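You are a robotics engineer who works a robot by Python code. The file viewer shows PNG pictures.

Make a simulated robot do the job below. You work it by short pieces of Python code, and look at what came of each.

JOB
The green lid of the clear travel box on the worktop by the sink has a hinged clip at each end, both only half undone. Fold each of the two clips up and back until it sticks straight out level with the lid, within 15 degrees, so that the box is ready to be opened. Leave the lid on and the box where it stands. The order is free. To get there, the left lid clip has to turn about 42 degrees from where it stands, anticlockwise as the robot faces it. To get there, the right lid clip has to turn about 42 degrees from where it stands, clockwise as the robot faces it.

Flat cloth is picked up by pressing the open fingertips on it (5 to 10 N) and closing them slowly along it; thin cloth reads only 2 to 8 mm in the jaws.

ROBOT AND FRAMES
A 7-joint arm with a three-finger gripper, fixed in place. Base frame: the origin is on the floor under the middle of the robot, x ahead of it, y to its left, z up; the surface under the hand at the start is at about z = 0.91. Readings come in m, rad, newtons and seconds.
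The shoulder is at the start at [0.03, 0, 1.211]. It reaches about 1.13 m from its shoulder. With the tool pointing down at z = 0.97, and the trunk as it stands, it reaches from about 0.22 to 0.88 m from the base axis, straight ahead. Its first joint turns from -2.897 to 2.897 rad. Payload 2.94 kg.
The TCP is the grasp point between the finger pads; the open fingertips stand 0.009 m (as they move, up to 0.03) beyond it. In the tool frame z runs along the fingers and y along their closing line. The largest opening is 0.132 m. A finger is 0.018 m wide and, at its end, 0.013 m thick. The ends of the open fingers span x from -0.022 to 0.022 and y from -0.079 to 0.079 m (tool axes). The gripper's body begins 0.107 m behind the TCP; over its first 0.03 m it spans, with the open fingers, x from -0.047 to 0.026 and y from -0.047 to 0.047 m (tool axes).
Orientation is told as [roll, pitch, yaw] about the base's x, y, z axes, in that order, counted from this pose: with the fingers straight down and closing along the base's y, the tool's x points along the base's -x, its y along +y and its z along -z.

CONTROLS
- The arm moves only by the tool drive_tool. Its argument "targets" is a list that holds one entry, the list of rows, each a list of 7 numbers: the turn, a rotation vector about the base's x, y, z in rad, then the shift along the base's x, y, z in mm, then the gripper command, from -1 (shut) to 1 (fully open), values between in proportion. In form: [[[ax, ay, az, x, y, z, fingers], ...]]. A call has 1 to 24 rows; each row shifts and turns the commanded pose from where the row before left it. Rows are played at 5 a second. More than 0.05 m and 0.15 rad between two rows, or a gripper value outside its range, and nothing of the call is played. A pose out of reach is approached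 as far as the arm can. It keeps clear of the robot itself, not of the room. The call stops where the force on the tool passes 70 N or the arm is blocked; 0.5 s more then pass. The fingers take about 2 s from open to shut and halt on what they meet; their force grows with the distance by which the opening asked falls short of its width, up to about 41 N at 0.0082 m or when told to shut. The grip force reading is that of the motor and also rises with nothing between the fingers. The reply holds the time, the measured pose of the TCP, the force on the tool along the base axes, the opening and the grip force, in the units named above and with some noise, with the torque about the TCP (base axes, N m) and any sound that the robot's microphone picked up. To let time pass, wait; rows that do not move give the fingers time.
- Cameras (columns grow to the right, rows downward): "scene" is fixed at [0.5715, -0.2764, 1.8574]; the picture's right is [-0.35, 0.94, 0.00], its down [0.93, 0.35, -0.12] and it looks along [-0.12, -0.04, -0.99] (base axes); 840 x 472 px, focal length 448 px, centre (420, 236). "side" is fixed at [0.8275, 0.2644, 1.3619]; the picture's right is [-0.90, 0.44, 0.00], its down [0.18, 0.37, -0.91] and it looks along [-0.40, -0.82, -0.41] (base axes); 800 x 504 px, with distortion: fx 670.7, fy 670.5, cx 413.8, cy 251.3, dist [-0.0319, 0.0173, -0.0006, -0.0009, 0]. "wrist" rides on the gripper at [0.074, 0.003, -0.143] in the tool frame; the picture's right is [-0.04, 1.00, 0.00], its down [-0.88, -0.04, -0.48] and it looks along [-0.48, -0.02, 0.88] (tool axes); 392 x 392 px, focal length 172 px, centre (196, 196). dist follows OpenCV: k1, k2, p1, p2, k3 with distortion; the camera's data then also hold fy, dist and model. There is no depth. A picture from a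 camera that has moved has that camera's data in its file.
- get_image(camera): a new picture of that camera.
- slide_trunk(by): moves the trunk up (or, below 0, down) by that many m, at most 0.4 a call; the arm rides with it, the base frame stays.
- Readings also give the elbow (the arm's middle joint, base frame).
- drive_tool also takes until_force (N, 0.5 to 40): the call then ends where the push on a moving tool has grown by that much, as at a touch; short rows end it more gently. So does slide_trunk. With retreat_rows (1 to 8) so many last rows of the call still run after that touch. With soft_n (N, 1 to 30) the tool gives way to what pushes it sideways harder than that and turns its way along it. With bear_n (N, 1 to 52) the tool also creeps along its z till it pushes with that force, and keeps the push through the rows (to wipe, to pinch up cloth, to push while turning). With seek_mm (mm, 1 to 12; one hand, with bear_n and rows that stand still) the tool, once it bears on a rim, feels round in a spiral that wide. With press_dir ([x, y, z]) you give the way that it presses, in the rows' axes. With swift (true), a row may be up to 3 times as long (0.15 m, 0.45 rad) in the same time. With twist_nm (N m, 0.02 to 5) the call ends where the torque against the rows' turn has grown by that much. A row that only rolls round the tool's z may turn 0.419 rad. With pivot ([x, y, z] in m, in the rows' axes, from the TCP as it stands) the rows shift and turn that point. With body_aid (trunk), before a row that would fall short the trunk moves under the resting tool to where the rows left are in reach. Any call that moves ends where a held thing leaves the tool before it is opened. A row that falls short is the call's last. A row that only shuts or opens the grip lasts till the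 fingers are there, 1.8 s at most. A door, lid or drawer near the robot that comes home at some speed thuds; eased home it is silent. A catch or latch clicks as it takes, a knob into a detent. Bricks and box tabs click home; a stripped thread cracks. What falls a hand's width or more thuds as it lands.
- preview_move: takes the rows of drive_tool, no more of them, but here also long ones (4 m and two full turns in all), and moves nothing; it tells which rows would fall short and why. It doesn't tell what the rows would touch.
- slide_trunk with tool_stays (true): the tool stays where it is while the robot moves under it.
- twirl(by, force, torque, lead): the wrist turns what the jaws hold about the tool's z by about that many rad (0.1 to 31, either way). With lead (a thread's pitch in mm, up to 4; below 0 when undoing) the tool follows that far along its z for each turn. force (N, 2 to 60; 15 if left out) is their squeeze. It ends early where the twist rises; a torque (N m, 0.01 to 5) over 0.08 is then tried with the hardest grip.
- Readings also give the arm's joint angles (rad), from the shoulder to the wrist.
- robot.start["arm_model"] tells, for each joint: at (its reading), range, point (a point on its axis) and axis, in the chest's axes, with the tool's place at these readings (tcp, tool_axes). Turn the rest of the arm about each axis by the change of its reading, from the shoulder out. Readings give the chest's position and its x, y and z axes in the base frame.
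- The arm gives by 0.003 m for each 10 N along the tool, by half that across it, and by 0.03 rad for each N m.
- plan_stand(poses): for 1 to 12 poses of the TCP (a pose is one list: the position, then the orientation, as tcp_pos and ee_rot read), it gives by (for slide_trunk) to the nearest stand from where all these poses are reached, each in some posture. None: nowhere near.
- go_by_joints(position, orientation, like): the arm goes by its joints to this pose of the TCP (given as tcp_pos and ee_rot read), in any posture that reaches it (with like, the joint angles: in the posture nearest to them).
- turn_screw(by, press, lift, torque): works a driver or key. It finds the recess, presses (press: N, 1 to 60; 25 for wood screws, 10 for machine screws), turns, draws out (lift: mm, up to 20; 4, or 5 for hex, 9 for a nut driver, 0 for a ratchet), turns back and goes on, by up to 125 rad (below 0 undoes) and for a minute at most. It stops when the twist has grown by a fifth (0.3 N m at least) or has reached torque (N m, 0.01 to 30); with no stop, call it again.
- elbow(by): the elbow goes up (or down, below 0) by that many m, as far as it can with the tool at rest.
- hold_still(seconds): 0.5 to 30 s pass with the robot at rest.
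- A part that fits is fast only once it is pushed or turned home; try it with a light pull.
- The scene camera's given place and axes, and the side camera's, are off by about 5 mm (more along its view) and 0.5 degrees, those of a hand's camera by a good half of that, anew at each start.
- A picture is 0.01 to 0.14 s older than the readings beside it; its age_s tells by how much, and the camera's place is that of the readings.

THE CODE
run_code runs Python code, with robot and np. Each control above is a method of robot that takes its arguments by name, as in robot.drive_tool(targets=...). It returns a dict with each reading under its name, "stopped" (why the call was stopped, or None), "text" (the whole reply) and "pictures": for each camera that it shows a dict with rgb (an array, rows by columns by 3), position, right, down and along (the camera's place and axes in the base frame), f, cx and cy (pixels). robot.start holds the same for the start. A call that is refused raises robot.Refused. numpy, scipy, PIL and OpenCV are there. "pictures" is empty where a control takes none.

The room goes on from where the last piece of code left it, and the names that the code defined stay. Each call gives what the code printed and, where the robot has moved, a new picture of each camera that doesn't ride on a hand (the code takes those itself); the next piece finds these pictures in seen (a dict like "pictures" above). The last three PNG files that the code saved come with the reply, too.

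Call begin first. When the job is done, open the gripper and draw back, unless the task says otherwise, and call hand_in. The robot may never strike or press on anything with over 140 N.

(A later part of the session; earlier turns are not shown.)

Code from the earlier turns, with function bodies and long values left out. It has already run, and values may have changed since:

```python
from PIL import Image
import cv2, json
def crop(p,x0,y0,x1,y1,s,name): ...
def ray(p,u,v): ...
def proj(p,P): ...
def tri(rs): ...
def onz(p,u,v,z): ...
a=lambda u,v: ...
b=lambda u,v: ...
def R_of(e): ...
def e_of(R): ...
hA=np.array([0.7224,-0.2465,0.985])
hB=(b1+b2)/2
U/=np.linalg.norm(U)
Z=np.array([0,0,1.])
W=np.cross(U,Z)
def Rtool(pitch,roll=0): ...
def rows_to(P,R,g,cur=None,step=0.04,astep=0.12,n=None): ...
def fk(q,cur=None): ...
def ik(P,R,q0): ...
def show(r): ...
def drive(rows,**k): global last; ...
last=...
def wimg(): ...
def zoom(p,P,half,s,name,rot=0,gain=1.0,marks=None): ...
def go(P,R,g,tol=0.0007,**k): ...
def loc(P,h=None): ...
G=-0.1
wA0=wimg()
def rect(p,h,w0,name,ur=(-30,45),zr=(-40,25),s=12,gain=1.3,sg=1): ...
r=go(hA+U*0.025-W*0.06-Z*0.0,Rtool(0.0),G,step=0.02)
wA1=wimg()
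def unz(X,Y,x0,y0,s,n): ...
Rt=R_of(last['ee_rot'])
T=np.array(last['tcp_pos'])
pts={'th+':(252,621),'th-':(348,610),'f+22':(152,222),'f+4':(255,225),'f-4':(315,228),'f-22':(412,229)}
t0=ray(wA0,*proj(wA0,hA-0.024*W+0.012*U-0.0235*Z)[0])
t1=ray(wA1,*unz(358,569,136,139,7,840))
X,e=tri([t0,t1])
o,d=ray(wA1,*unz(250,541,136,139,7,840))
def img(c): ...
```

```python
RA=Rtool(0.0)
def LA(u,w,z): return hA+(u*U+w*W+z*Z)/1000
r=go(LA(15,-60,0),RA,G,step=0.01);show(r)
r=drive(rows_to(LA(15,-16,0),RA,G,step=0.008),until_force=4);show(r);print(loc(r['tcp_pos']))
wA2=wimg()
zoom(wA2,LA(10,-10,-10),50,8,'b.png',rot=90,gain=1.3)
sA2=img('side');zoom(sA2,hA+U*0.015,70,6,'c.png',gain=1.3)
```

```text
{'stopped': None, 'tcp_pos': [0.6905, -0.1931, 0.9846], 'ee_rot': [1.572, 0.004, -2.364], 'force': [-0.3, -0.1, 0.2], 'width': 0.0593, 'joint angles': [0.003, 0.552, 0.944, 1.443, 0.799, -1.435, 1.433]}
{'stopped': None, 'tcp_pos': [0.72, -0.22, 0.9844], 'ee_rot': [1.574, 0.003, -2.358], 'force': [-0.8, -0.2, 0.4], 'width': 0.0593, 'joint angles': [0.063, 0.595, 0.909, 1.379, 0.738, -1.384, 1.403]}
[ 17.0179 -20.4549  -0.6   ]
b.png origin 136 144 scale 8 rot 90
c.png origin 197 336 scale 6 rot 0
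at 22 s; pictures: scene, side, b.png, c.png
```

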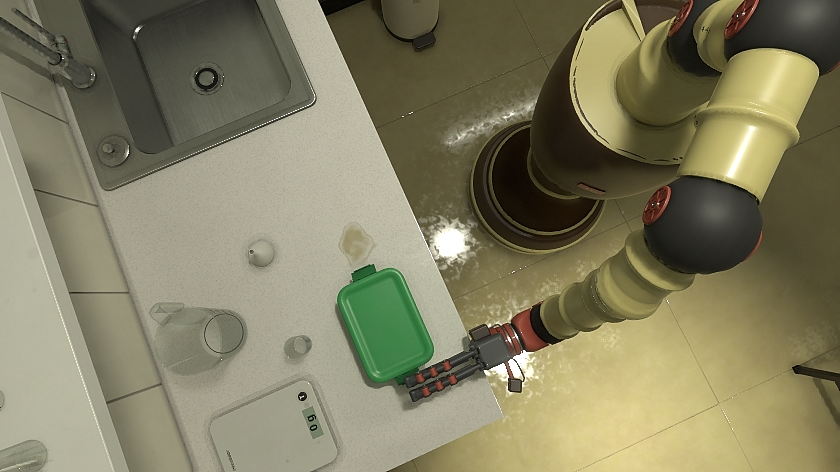

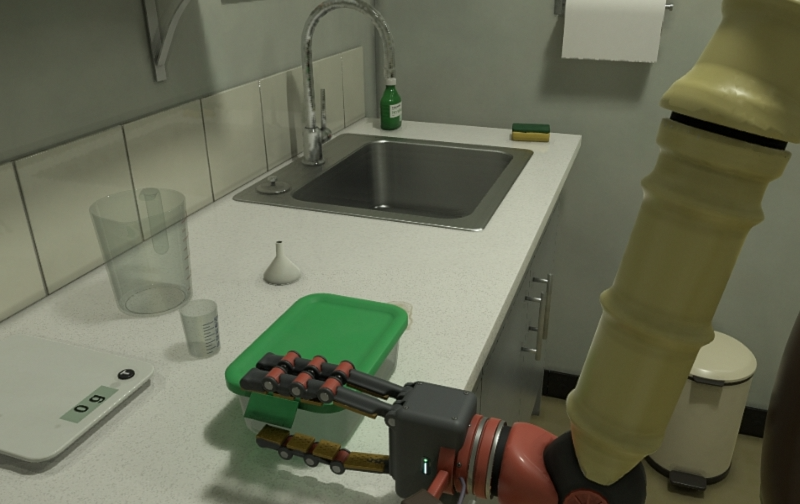

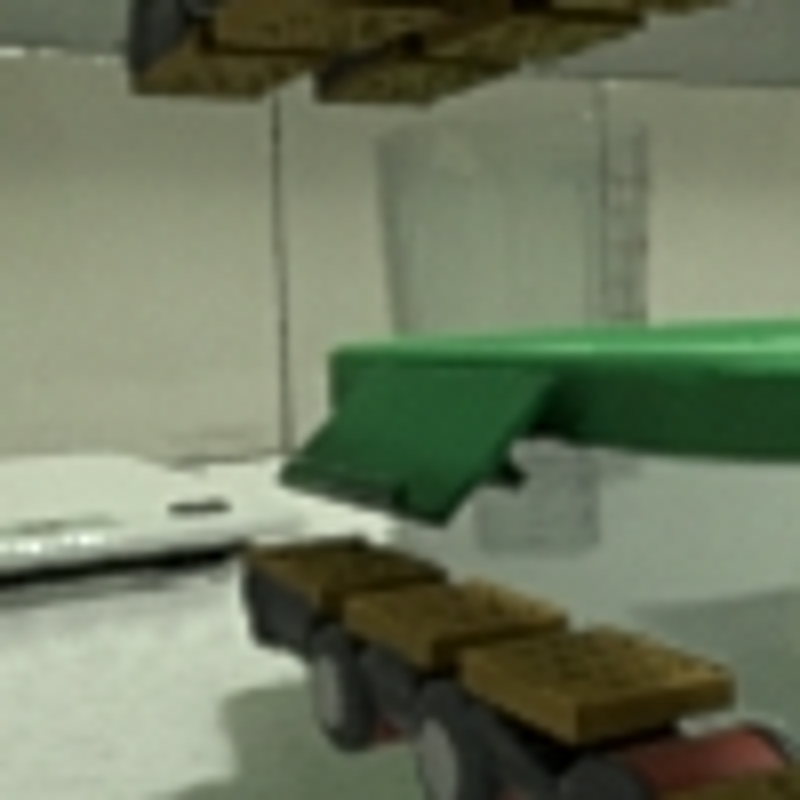

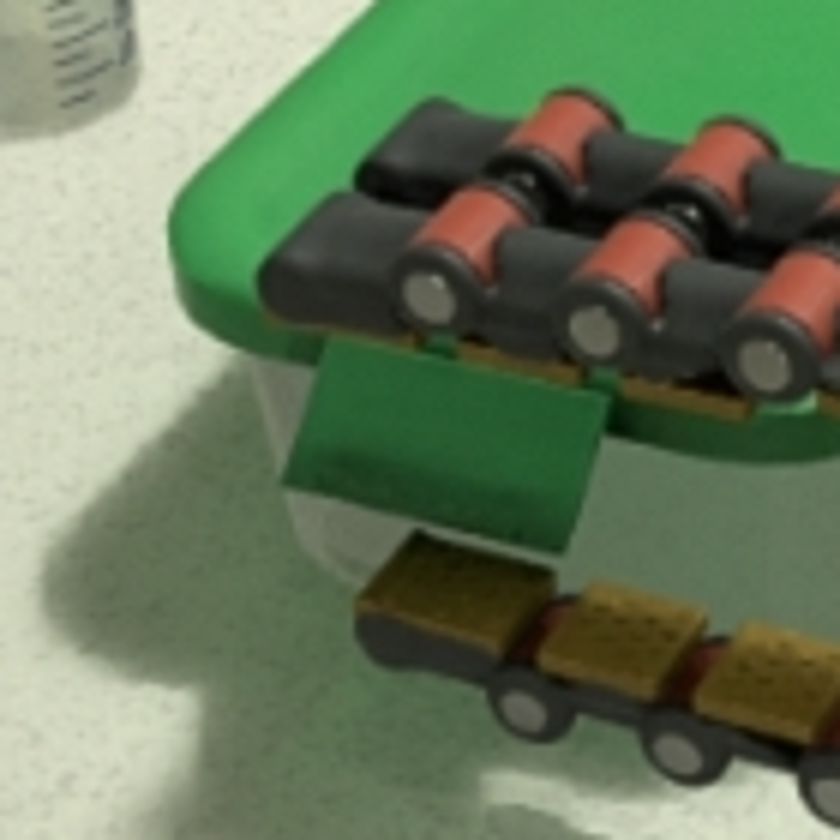

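```python
def settle(t=0.6,h=None):
    global last
    last=robot.hold_still(seconds=t);print(loc(last['tcp_pos'],h).round(1),last['ee_rot'],last['force'],last['wrist_torque']);return last
settle();settle()
r=drive(rows_to(LA(14.5,-15,3),RA,G,n=3));print(loc(r['tcp_pos']));settle();settle()
wA3=wimg()
zoom(wA3,LA(10,-10,-10),50,8,'b.png',rot=90,gain=1.3)
sA3=img('side');zoom(sA3,hA+U*0.015,70,6,'c.png',gain=1.3)
```

```text
[ 16.9 -20.   -0.7] [1.574, 0.003, -2.358] [0.1, -0.7, -0.2] [-0.02, 0.0, 0.0]
[ 16.9 -20.   -0.7] [1.574, 0.003, -2.358] [-1.0, 0.1, -0.1] [0.0, -0.02, -0.03]
[ 14.0551 -14.229    4.2   ]
[ 14.1 -14.2   4.2] [1.569, -0.008, -2.356] [0.2, 0.4, -0.6] [-0.03, 0.01, -0.01]
[ 14.1 -14.2   4.1] [1.569, -0.008, -2.356] [0.2, 0.3, -0.2] [0.0, -0.02, 0.02]
b.png origin 131 145 scale 8 rot 90
c.png origin 197 336 scale 6 rot 0
at 26 s; pictures: scene, side, b.png, c.png
```

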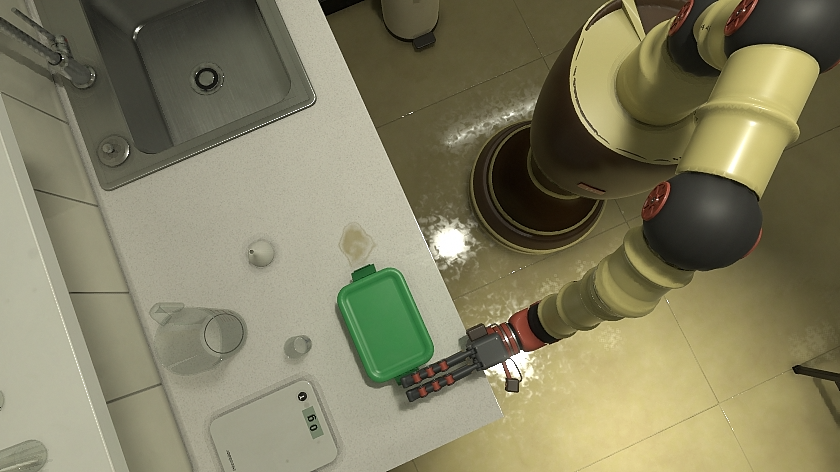

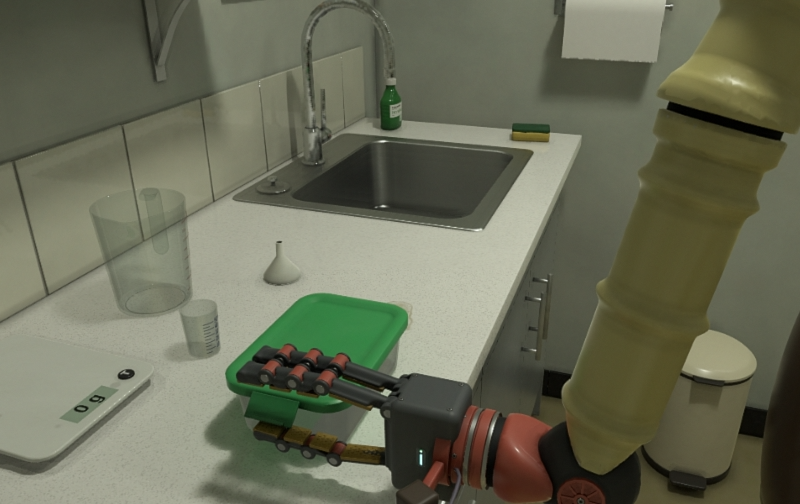

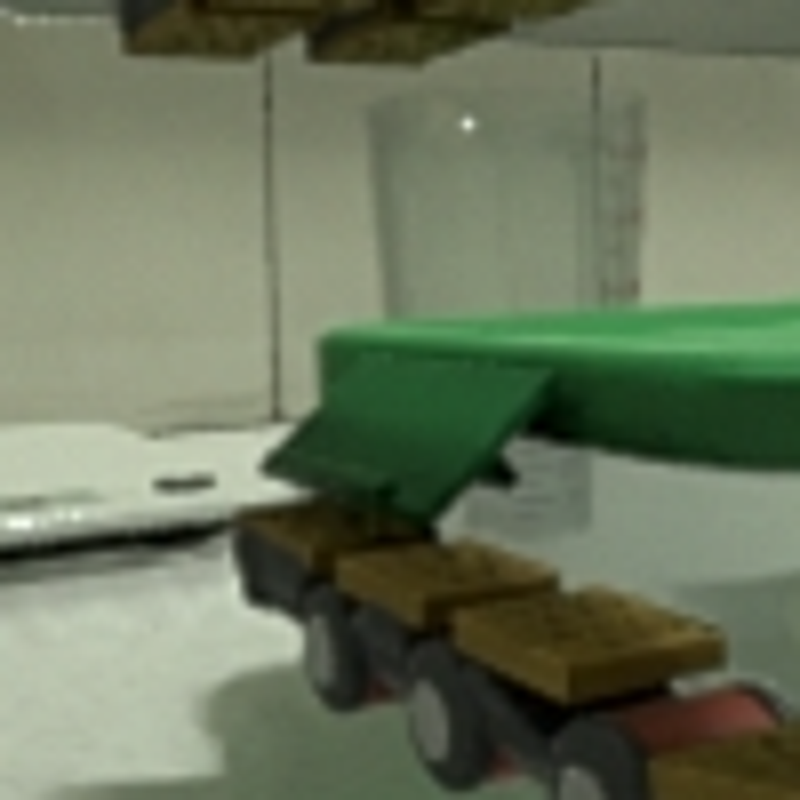

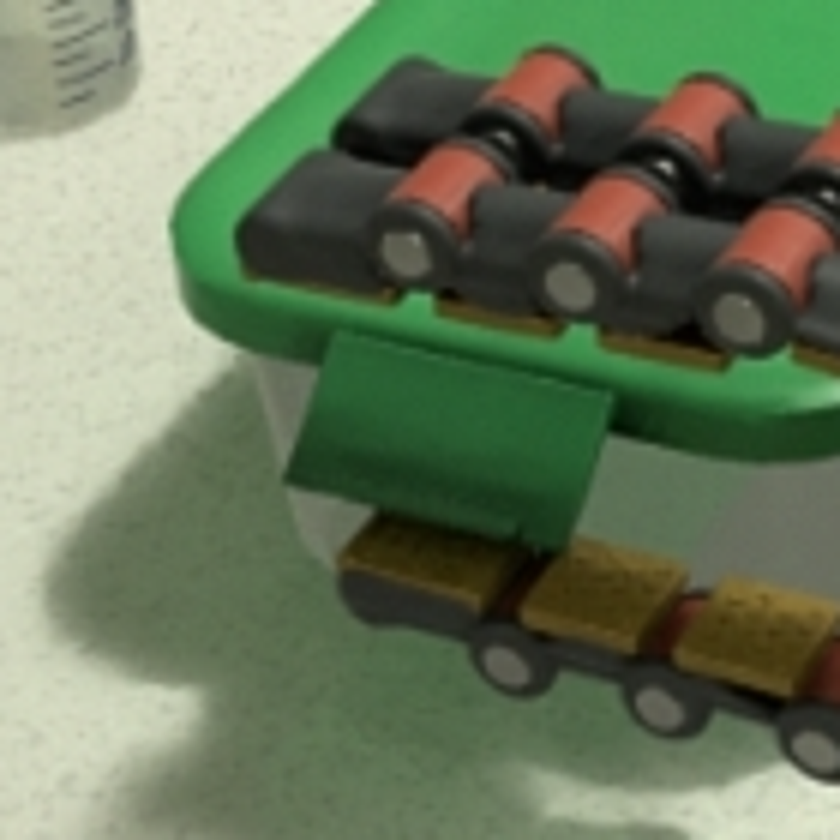

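```python
def arc(a0,a1,n,sg=1,r=23.0,g=G):
    an=np.radians(np.linspace(a0,a1,n+1));rows=[]
    for i in range(n):
        d=sg*U*r*(np.cos(an[i+1])-np.cos(an[i]))+Z*r*(np.sin(an[i+1])-np.sin(an[i]))
        rows.append([0,0,0,*map(float,d),g])
    return rows
r=drive([[0,0,0,0,0,1,G]]*2+arc(-46,-32,7));print(r['text']);settle(1.0)
wA4=wimg()
zoom(wA4,LA(10,-10,-10),50,8,'b.png',rot=90,gain=1.3)
sA4=img('side');zoom(sA4,hA+U*0.015,70,6,'c.png',gain=1.3)
rect(wA4,hA,-0.024,'a.png');
```

```text
t: 28.1
tcp_pos: [0.7244, -0.2251, 0.995]
ee_rot: [1.571, -0.008, -2.356]
force: [0.2, 0.4, -0.2]
wrist_torque: [0.0, 0.0, 0.0]
width: 0.0593
grasp_force: 0.0
joint angles: [0.072, 0.578, 0.899, 1.386, 0.733, -1.365, 1.382]
elbow: [0.3767, -0.0252, 1.3859]
joints allow a turn about the tool's z of: [1.745, -4.363]
trunk travel left (down, up): [-0.281, 0.259]
chest position: [0.0067, -0.0002, 1.2171]
chest axes: [[1.0, 0.0, -0.0054], [0.0, 1.0, -0.0003], [0.0054, 0.0003, 1.0]]
[ 16.6 -13.8   9.8] [1.569, -0.008, -2.356] [0.1, 0.1, 0.2] [-0.02, 0.0, 0.0]
b.png origin 125 148 scale 8 rot 90
c.png origin 197 336 scale 6 rot 0
at 29 s; pictures: scene, side, b.png, c.png, a.png
```

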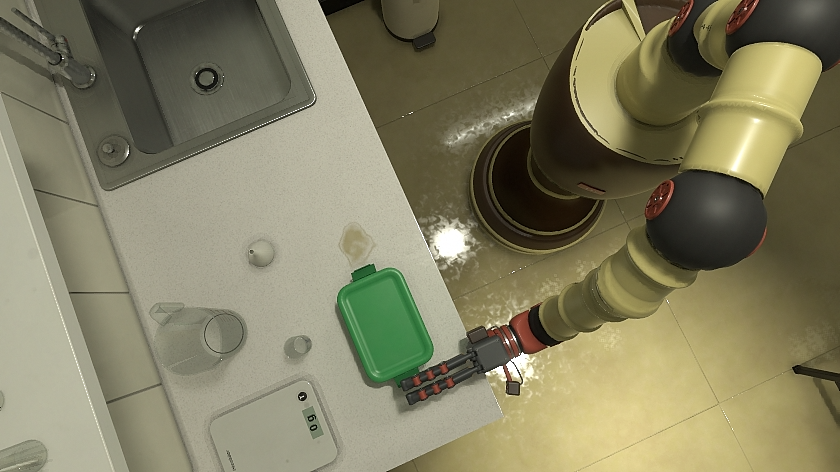

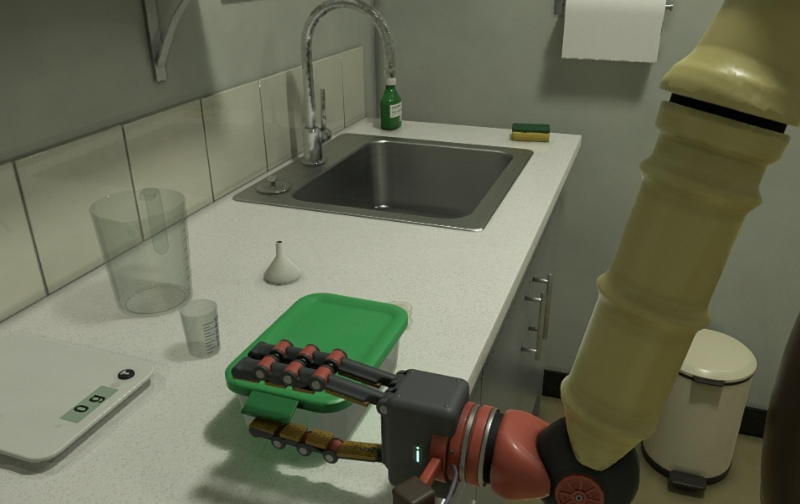

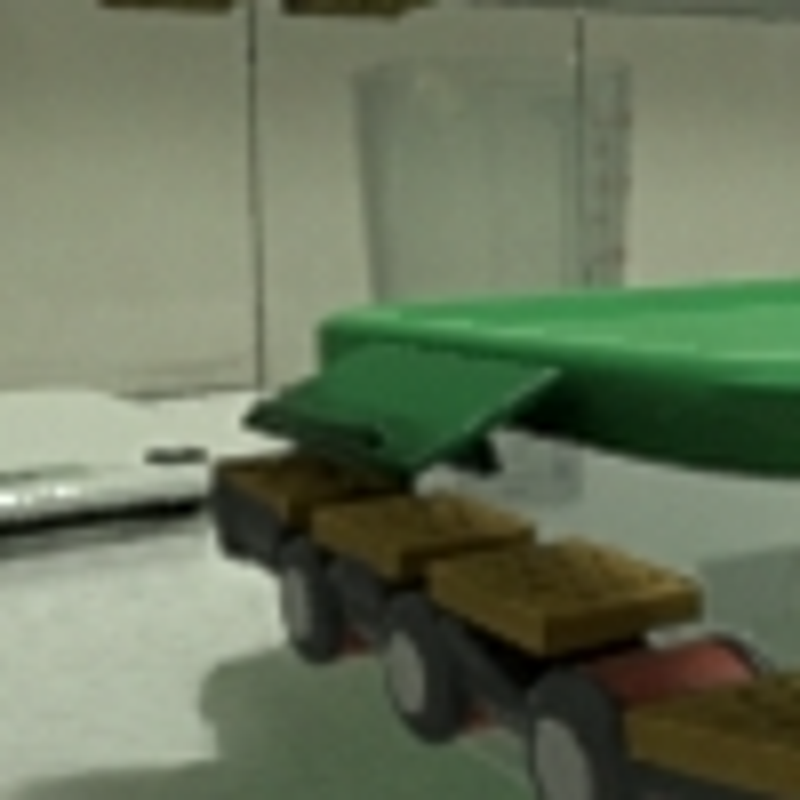

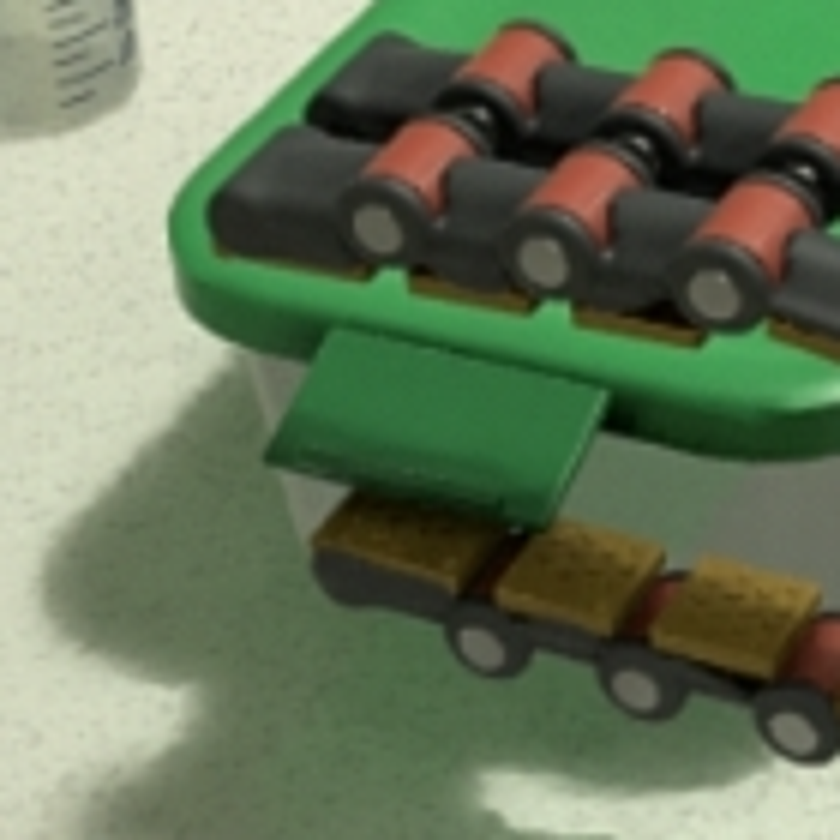

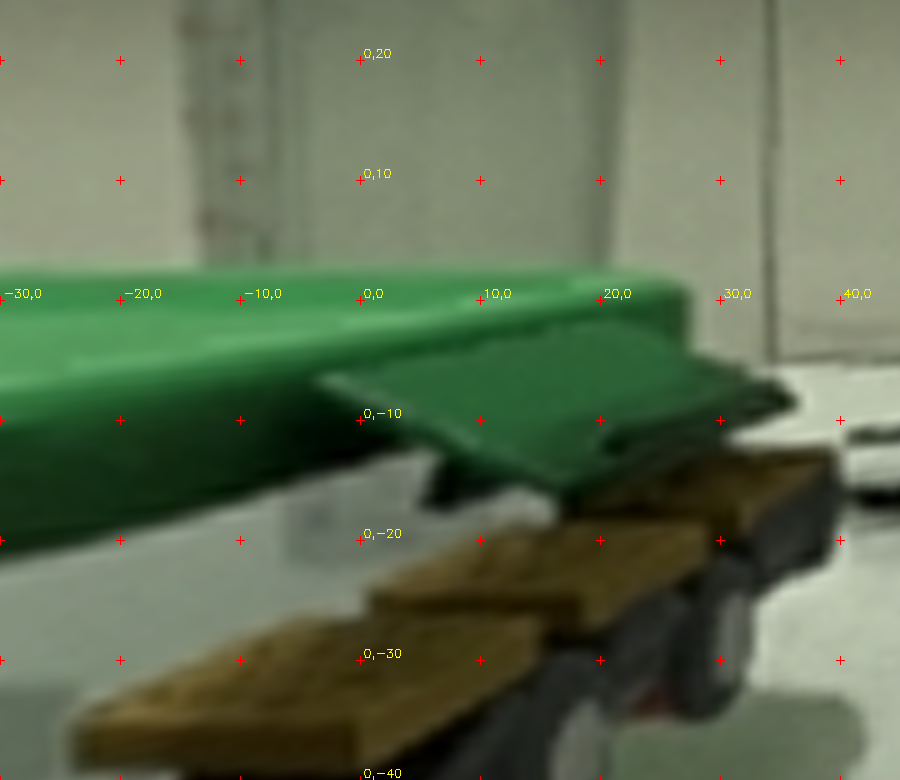

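```python
r=drive(arc(-28,-5,12));print(r['stopped'],r['force']);settle(1.0)
wA5=wimg()
zoom(wA5,LA(10,-10,-10),50,8,'b.png',rot=90,gain=1.3)
sA5=img('side');zoom(sA5,hA+U*0.015,70,6,'c.png',gain=1.3)
rect(wA5,hA,-0.024,'a.png');
```

```text
None [1.0, -0.5, -1.1]
[ 19.9 -14.4  19.2] [1.569, -0.008, -2.356] [0.7, -0.5, 0.1] [-0.01, 0.02, 0.02]
b.png origin 115 149 scale 8 rot 90
c.png origin 197 336 scale 6 rot 0
at 33 s; pictures: scene, side, b.png, c.png, a.png
```

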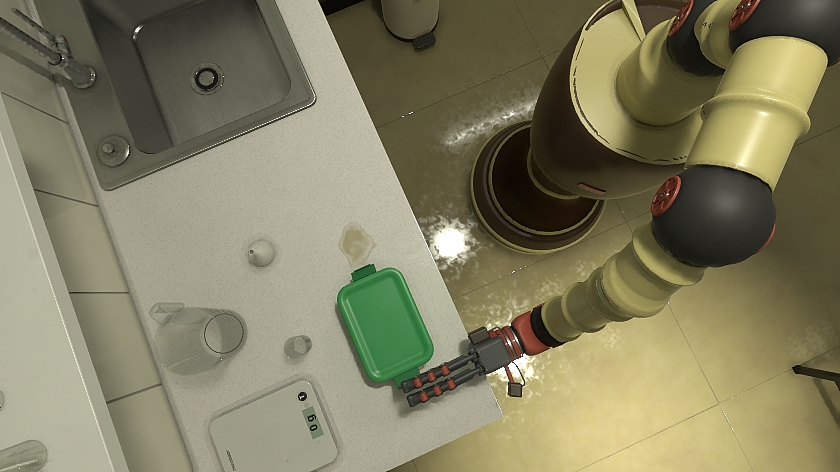

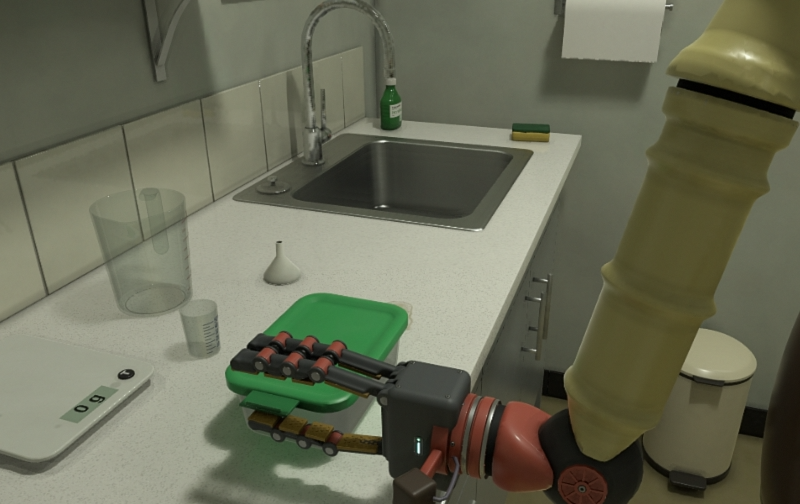

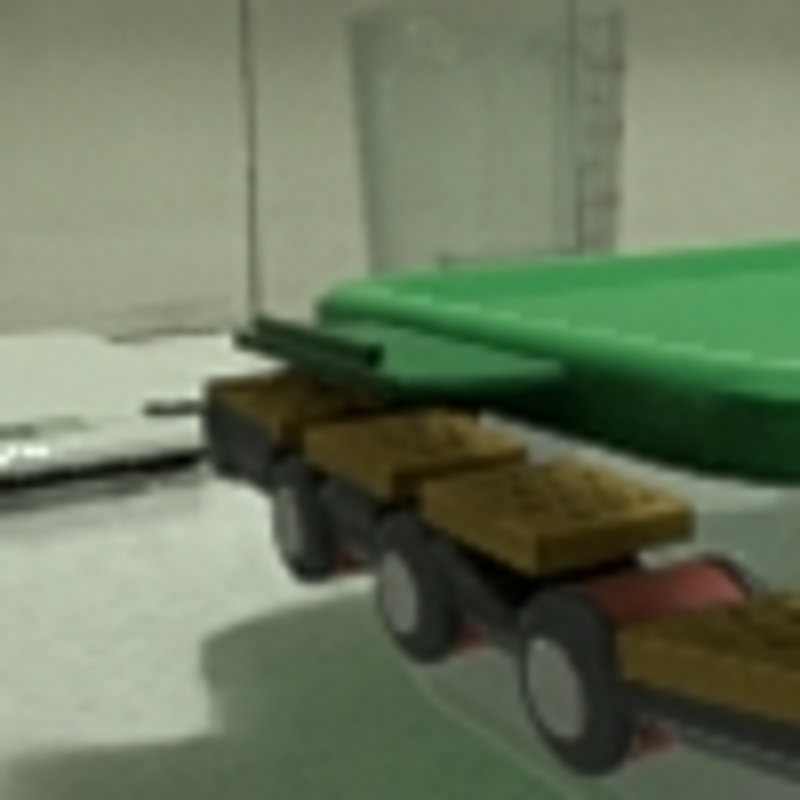

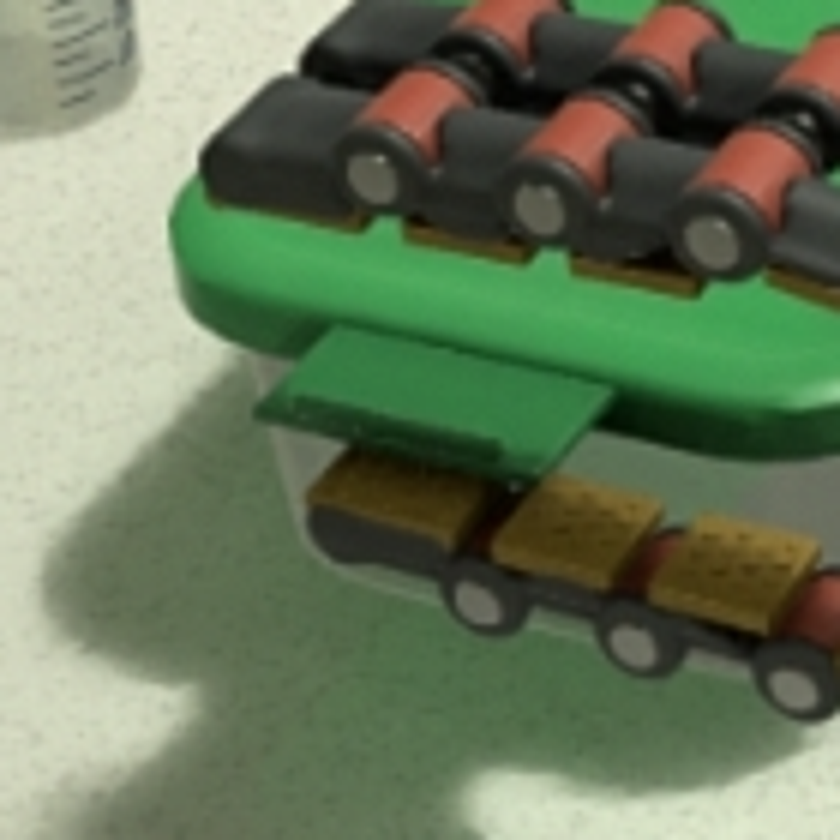

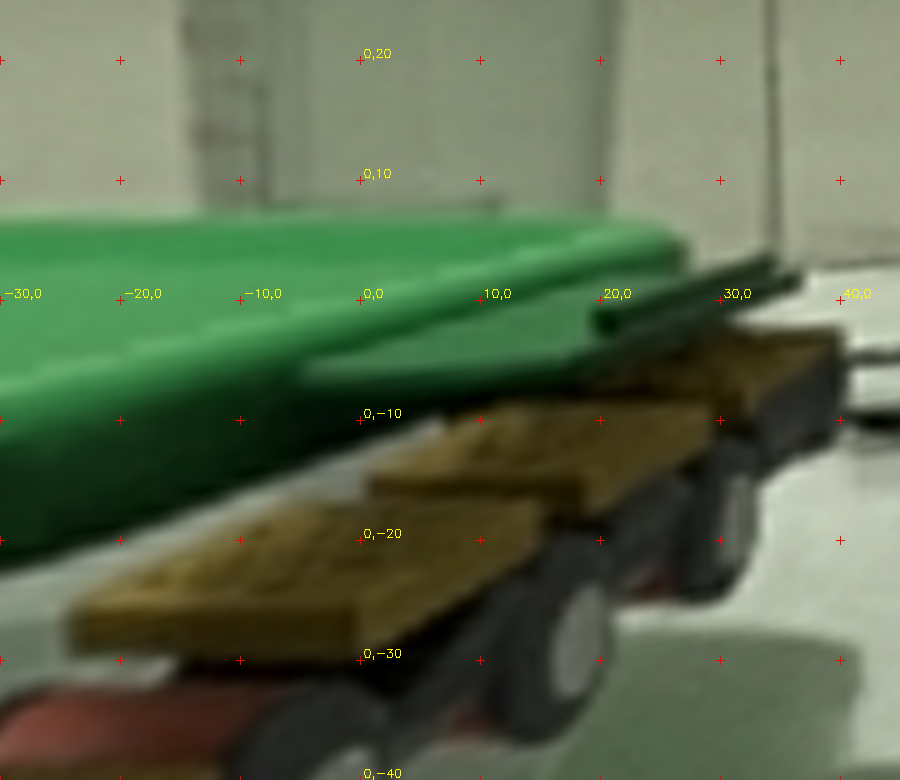

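```python
r=drive(rows_to(LA(24,-14.4,5),RA,G,n=8));show(r)
r=go(LA(25,-125,3),RA,G,step=0.012);show(r)
r=go(LA(-60,-125,-6),RA,G,step=0.02);settle(2.0)
wA6=wimg();print(loc(wA6['position']))
rect(wA6,hA,-0.024,'a.png');
zoom(img('side'),hA+U*0.015,70,6,'c.png',gain=1.3)
```

```text
{'stopped': None, 'tcp_pos': [0.7304, -0.2218, 0.9908], 'ee_rot': [1.574, 0.001, -2.356], 'force': [-1.0, 0.3, -0.2], 'width': 0.0593, 'joint angles': [0.063, 0.595, 0.899, 1.367, 0.742, -1.367, 1.386]}
{'stopped': None, 'tcp_pos': [0.6513, -0.1386, 0.9861], 'ee_rot': [1.565, 0.002, -2.357], 'force': [0.6, 0.5, -0.3], 'width': 0.0593, 'joint angles': [-0.113, 0.485, 0.997, 1.518, 0.904, -1.482, 1.466]}
[ -59.5 -123.2   -5.1] [1.571, -0.003, -2.353] [0.5, -0.3, -0.4] [0.02, 0.0, 0.01]
[  13.3412 -267.0897   -0.3   ]
c.png origin 197 336 scale 6 rot 0
at 42 s; pictures: scene, side, a.png, c.png
```

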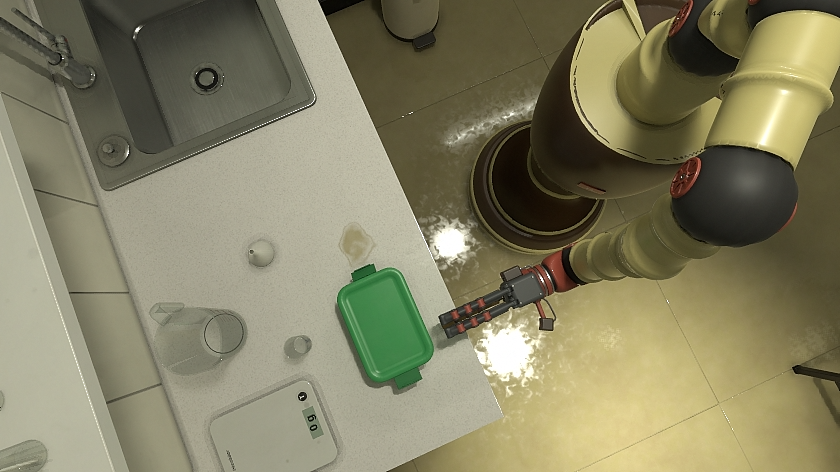

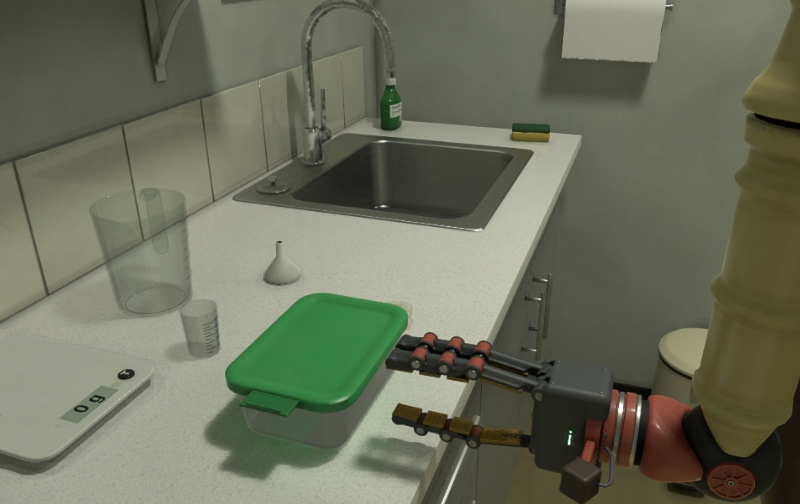

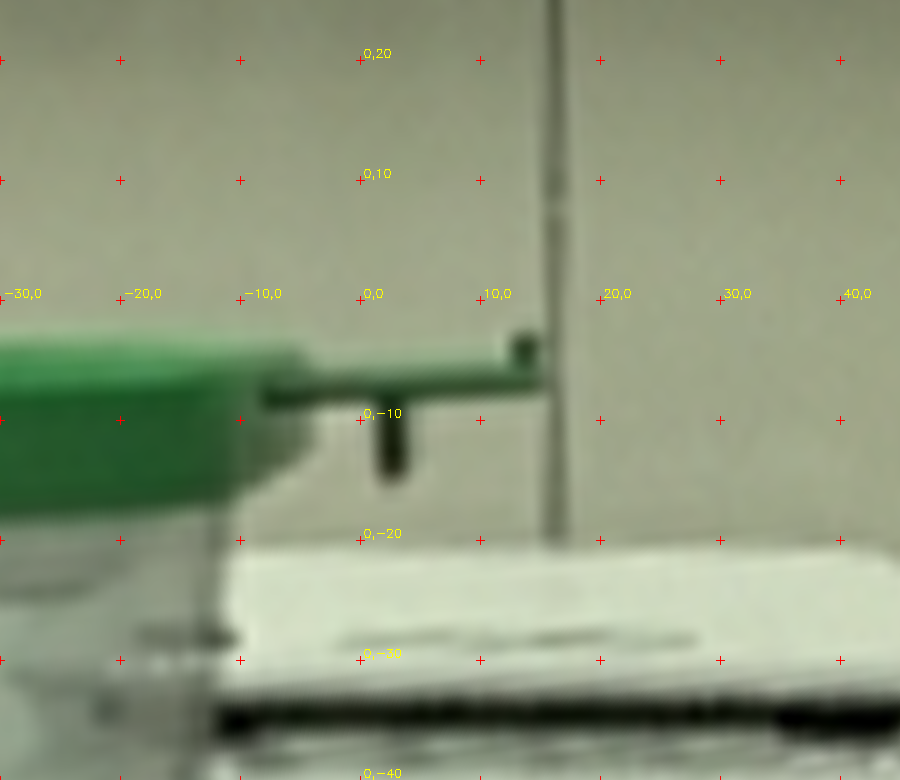

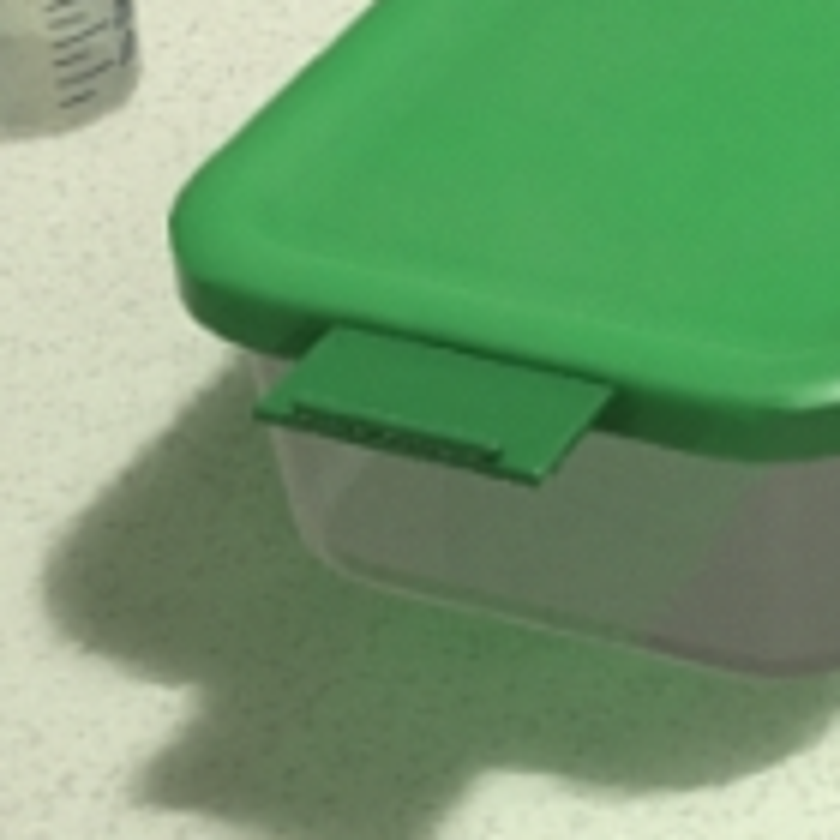

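```python
def LB(u,w,z): return hB+(-u*U+w*W+z*Z)/1000   # u outward
def locB(P): l=loc(P,hB);l[0]*=-1;return l.round(1)
rows=rows_to(LB(80,-125,0),RA,G,step=0.025)
pv=robot.preview_move(targets=[rows])['text'];print(pv)
if 'every row' in pv:
    r=drive(rows);show(r);settle(1.0,hB)
    wB0=wimg();print(locB(wB0['position']))
    rect(wB0,hB,-0.024,'a.png',sg=-1);
    Image.fromarray(wB0['rgb']).resize((784,784),Image.BICUBIC).rotate(90).save('b.png')
```

```text
every row is in reach
{'stopped': None, 'tcp_pos': [0.4393, -0.3527, 0.9862], 'ee_rot': [1.567, 0.002, -2.355], 'force': [-0.8, -0.7, -0.2], 'width': 0.0593, 'joint angles': [0.642, 0.305, 1.201, 1.791, 0.145, -1.724, 1.597]}
[ -78.5 -125.4    1.8] [1.567, 0.002, -2.357] [0.5, -0.8, 0.4] [0.01, 0.03, 0.01]
[   5.7 -266.6    6.5]
at 45 s; pictures: scene, side, a.png, b.png
```

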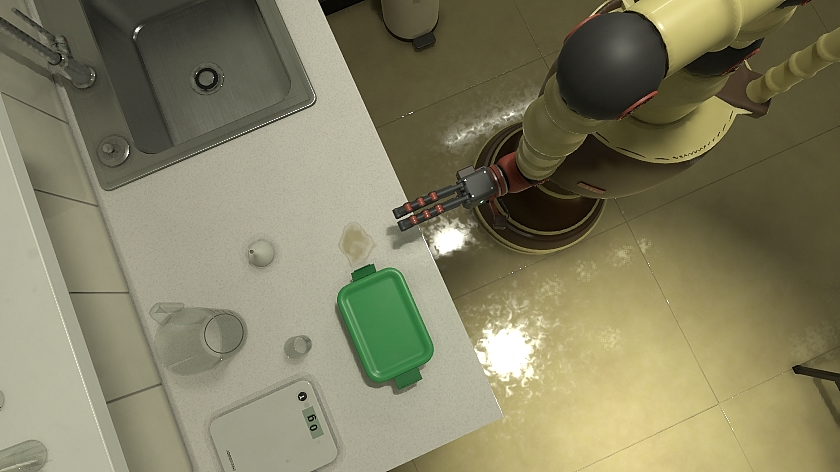

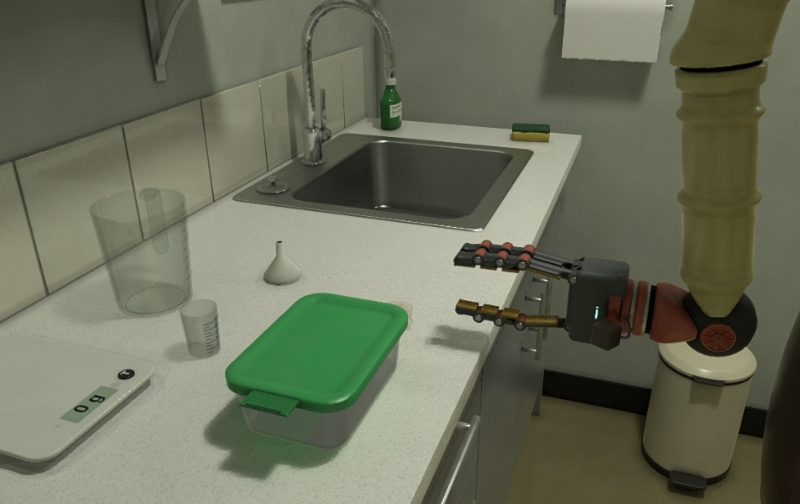

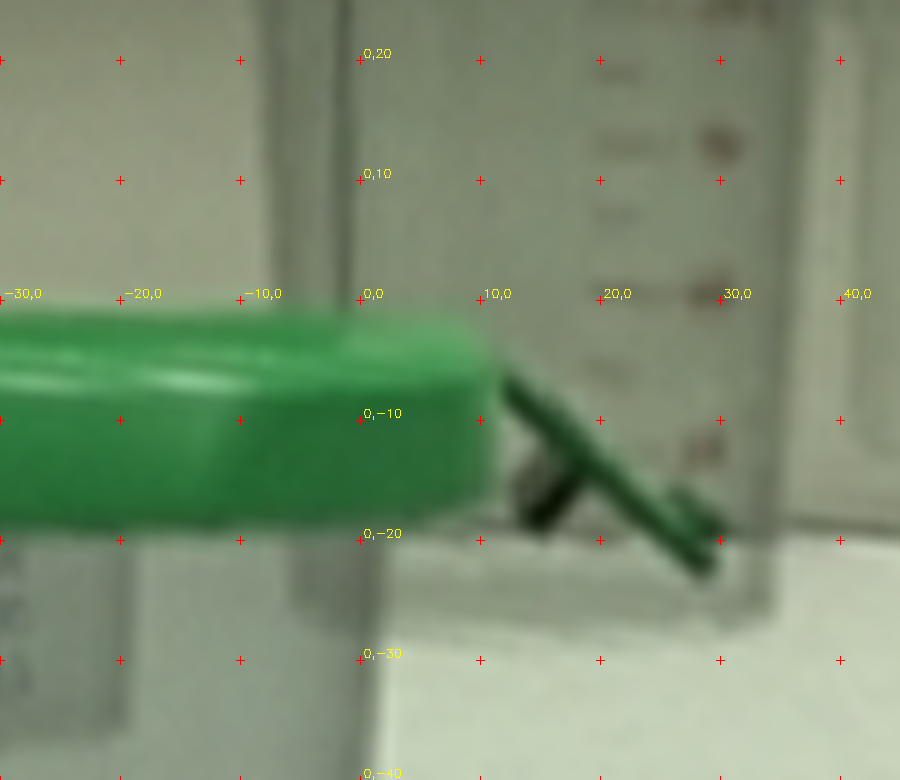

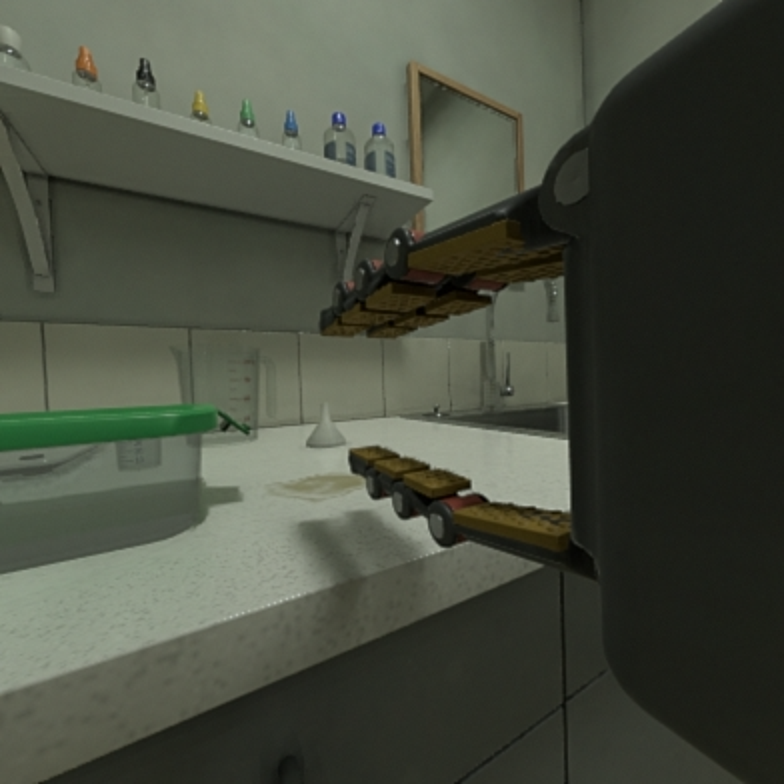

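```python
r=go(LB(32,-125,-1),RA,G,step=0.02);show(r)
r=go(LB(32,-62,-1),RA,G,step=0.012);settle(1.0,hB)
wB1=wimg();print(locB(wB1['position']))
rect(wB1,hB,-0.024,'a.png',sg=-1,ur=(-15,60));
zoom(wB1,LB(28,-24,-10),50,8,'b.png',rot=90,gain=1.3)
zoom(img('scene'),LB(15,0,0),45,9,'c.png')
```

```text
{'stopped': None, 'tcp_pos': [0.4717, -0.3182, 0.9822], 'ee_rot': [1.575, -0.001, -2.361], 'force': [-0.9, 0.4, -0.7], 'width': 0.0593, 'joint angles': [0.478, 0.323, 1.199, 1.758, 0.312, -1.71, 1.614]}
[-30.1 -63.3  -1.7] [1.565, 0.003, -2.357] [-0.8, -0.4, 0.4] [0.02, -0.02, 0.0]
[ -42.3 -205.     4. ]
b.png origin 137 125 scale 8 rot 90
c.png origin 317 225 scale 9 rot 0
at 51 s; pictures: scene, side, a.png, b.png, c.png
```

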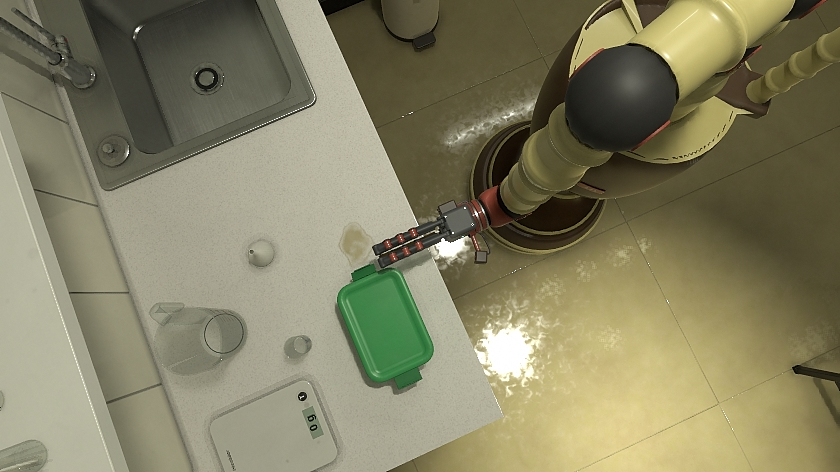

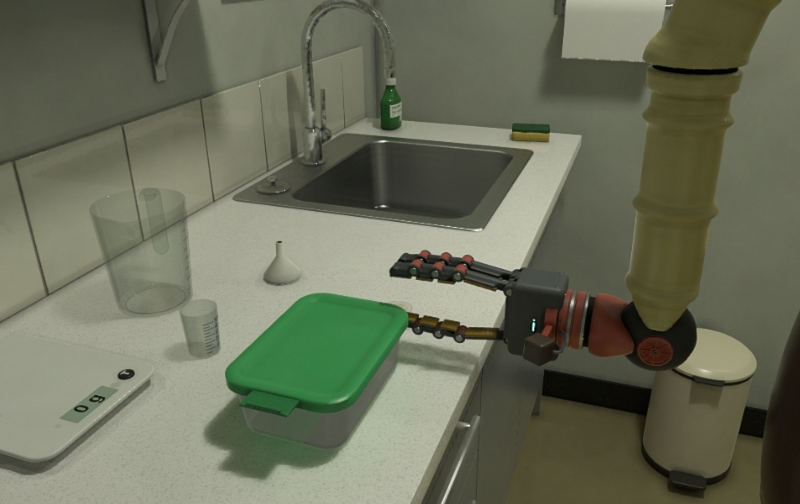

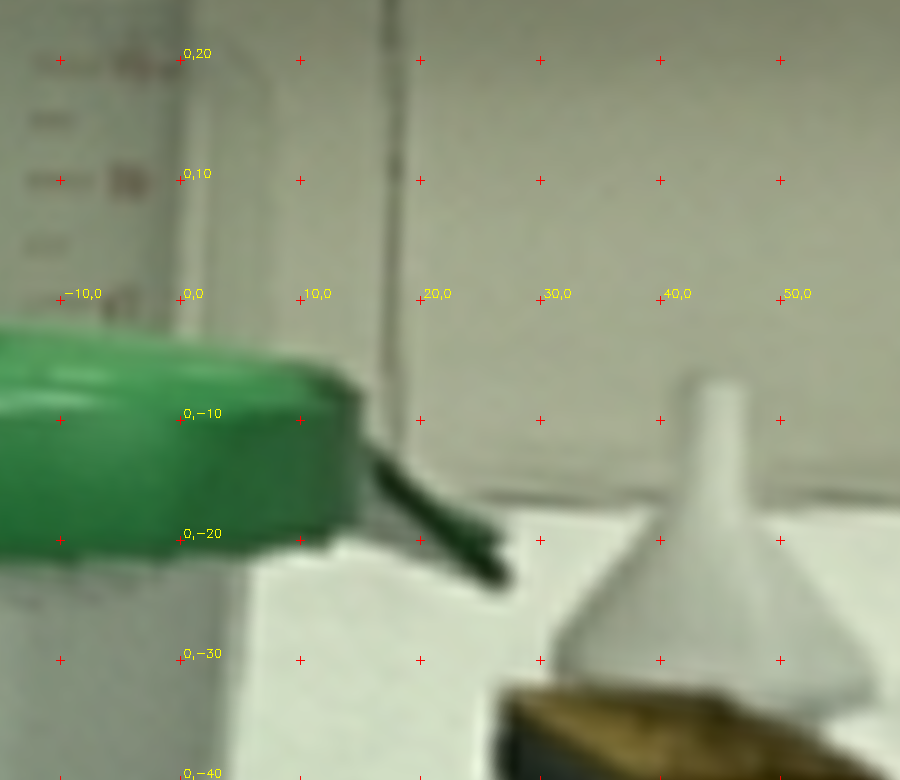

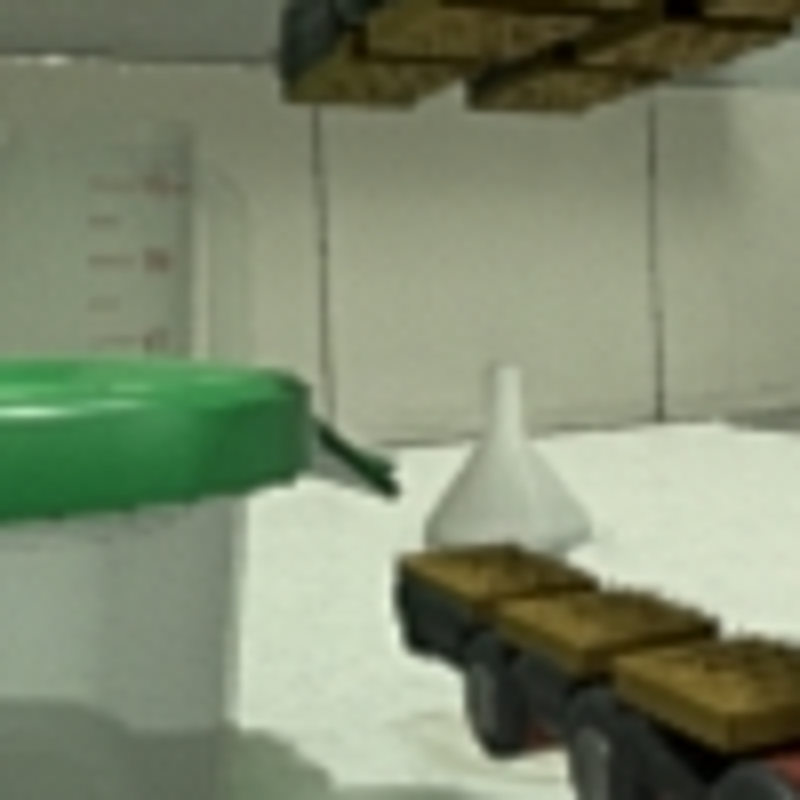

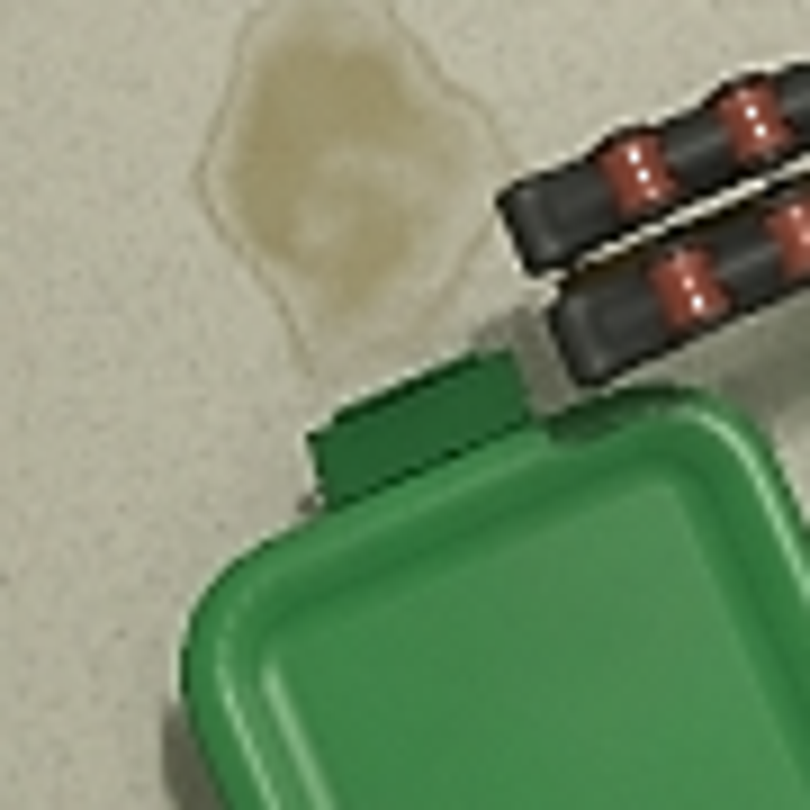

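```python
r=drive(rows_to(LB(30,-16,-1),RA,G,step=0.008),until_force=4);show(r);settle(0.6,hB)
r=drive(rows_to(LB(30,-15,2.5),RA,G,n=3));settle(0.8,hB)
wB2=wimg()
rect(wB2,hB,-0.024,'a.png',sg=-1,ur=(-15,60));
zoom(wB2,LB(28,-24,-10),50,8,'b.png',rot=90,gain=1.3)
```

```text
{'stopped': None, 'tcp_pos': [0.5514, -0.3959, 0.9833], 'ee_rot': [1.573, -0.002, -2.359], 'force': [-0.1, -0.4, 0.3], 'width': 0.0593, 'joint angles': [0.56, 0.422, 1.08, 1.571, 0.229, -1.511, 1.557]}
[-31.  -14.2  -0.4] [1.573, -0.002, -2.359] [1.1, -0.3, 0.2] [0.01, 0.03, 0.0]
[-29.8 -15.4   2.8] [1.57, -0.002, -2.349] [0.1, -0.3, 0.2] [0.0, 0.0, 0.0]
b.png origin 131 147 scale 8 rot 90
at 56 s; pictures: scene, side, a.png, b.png
```

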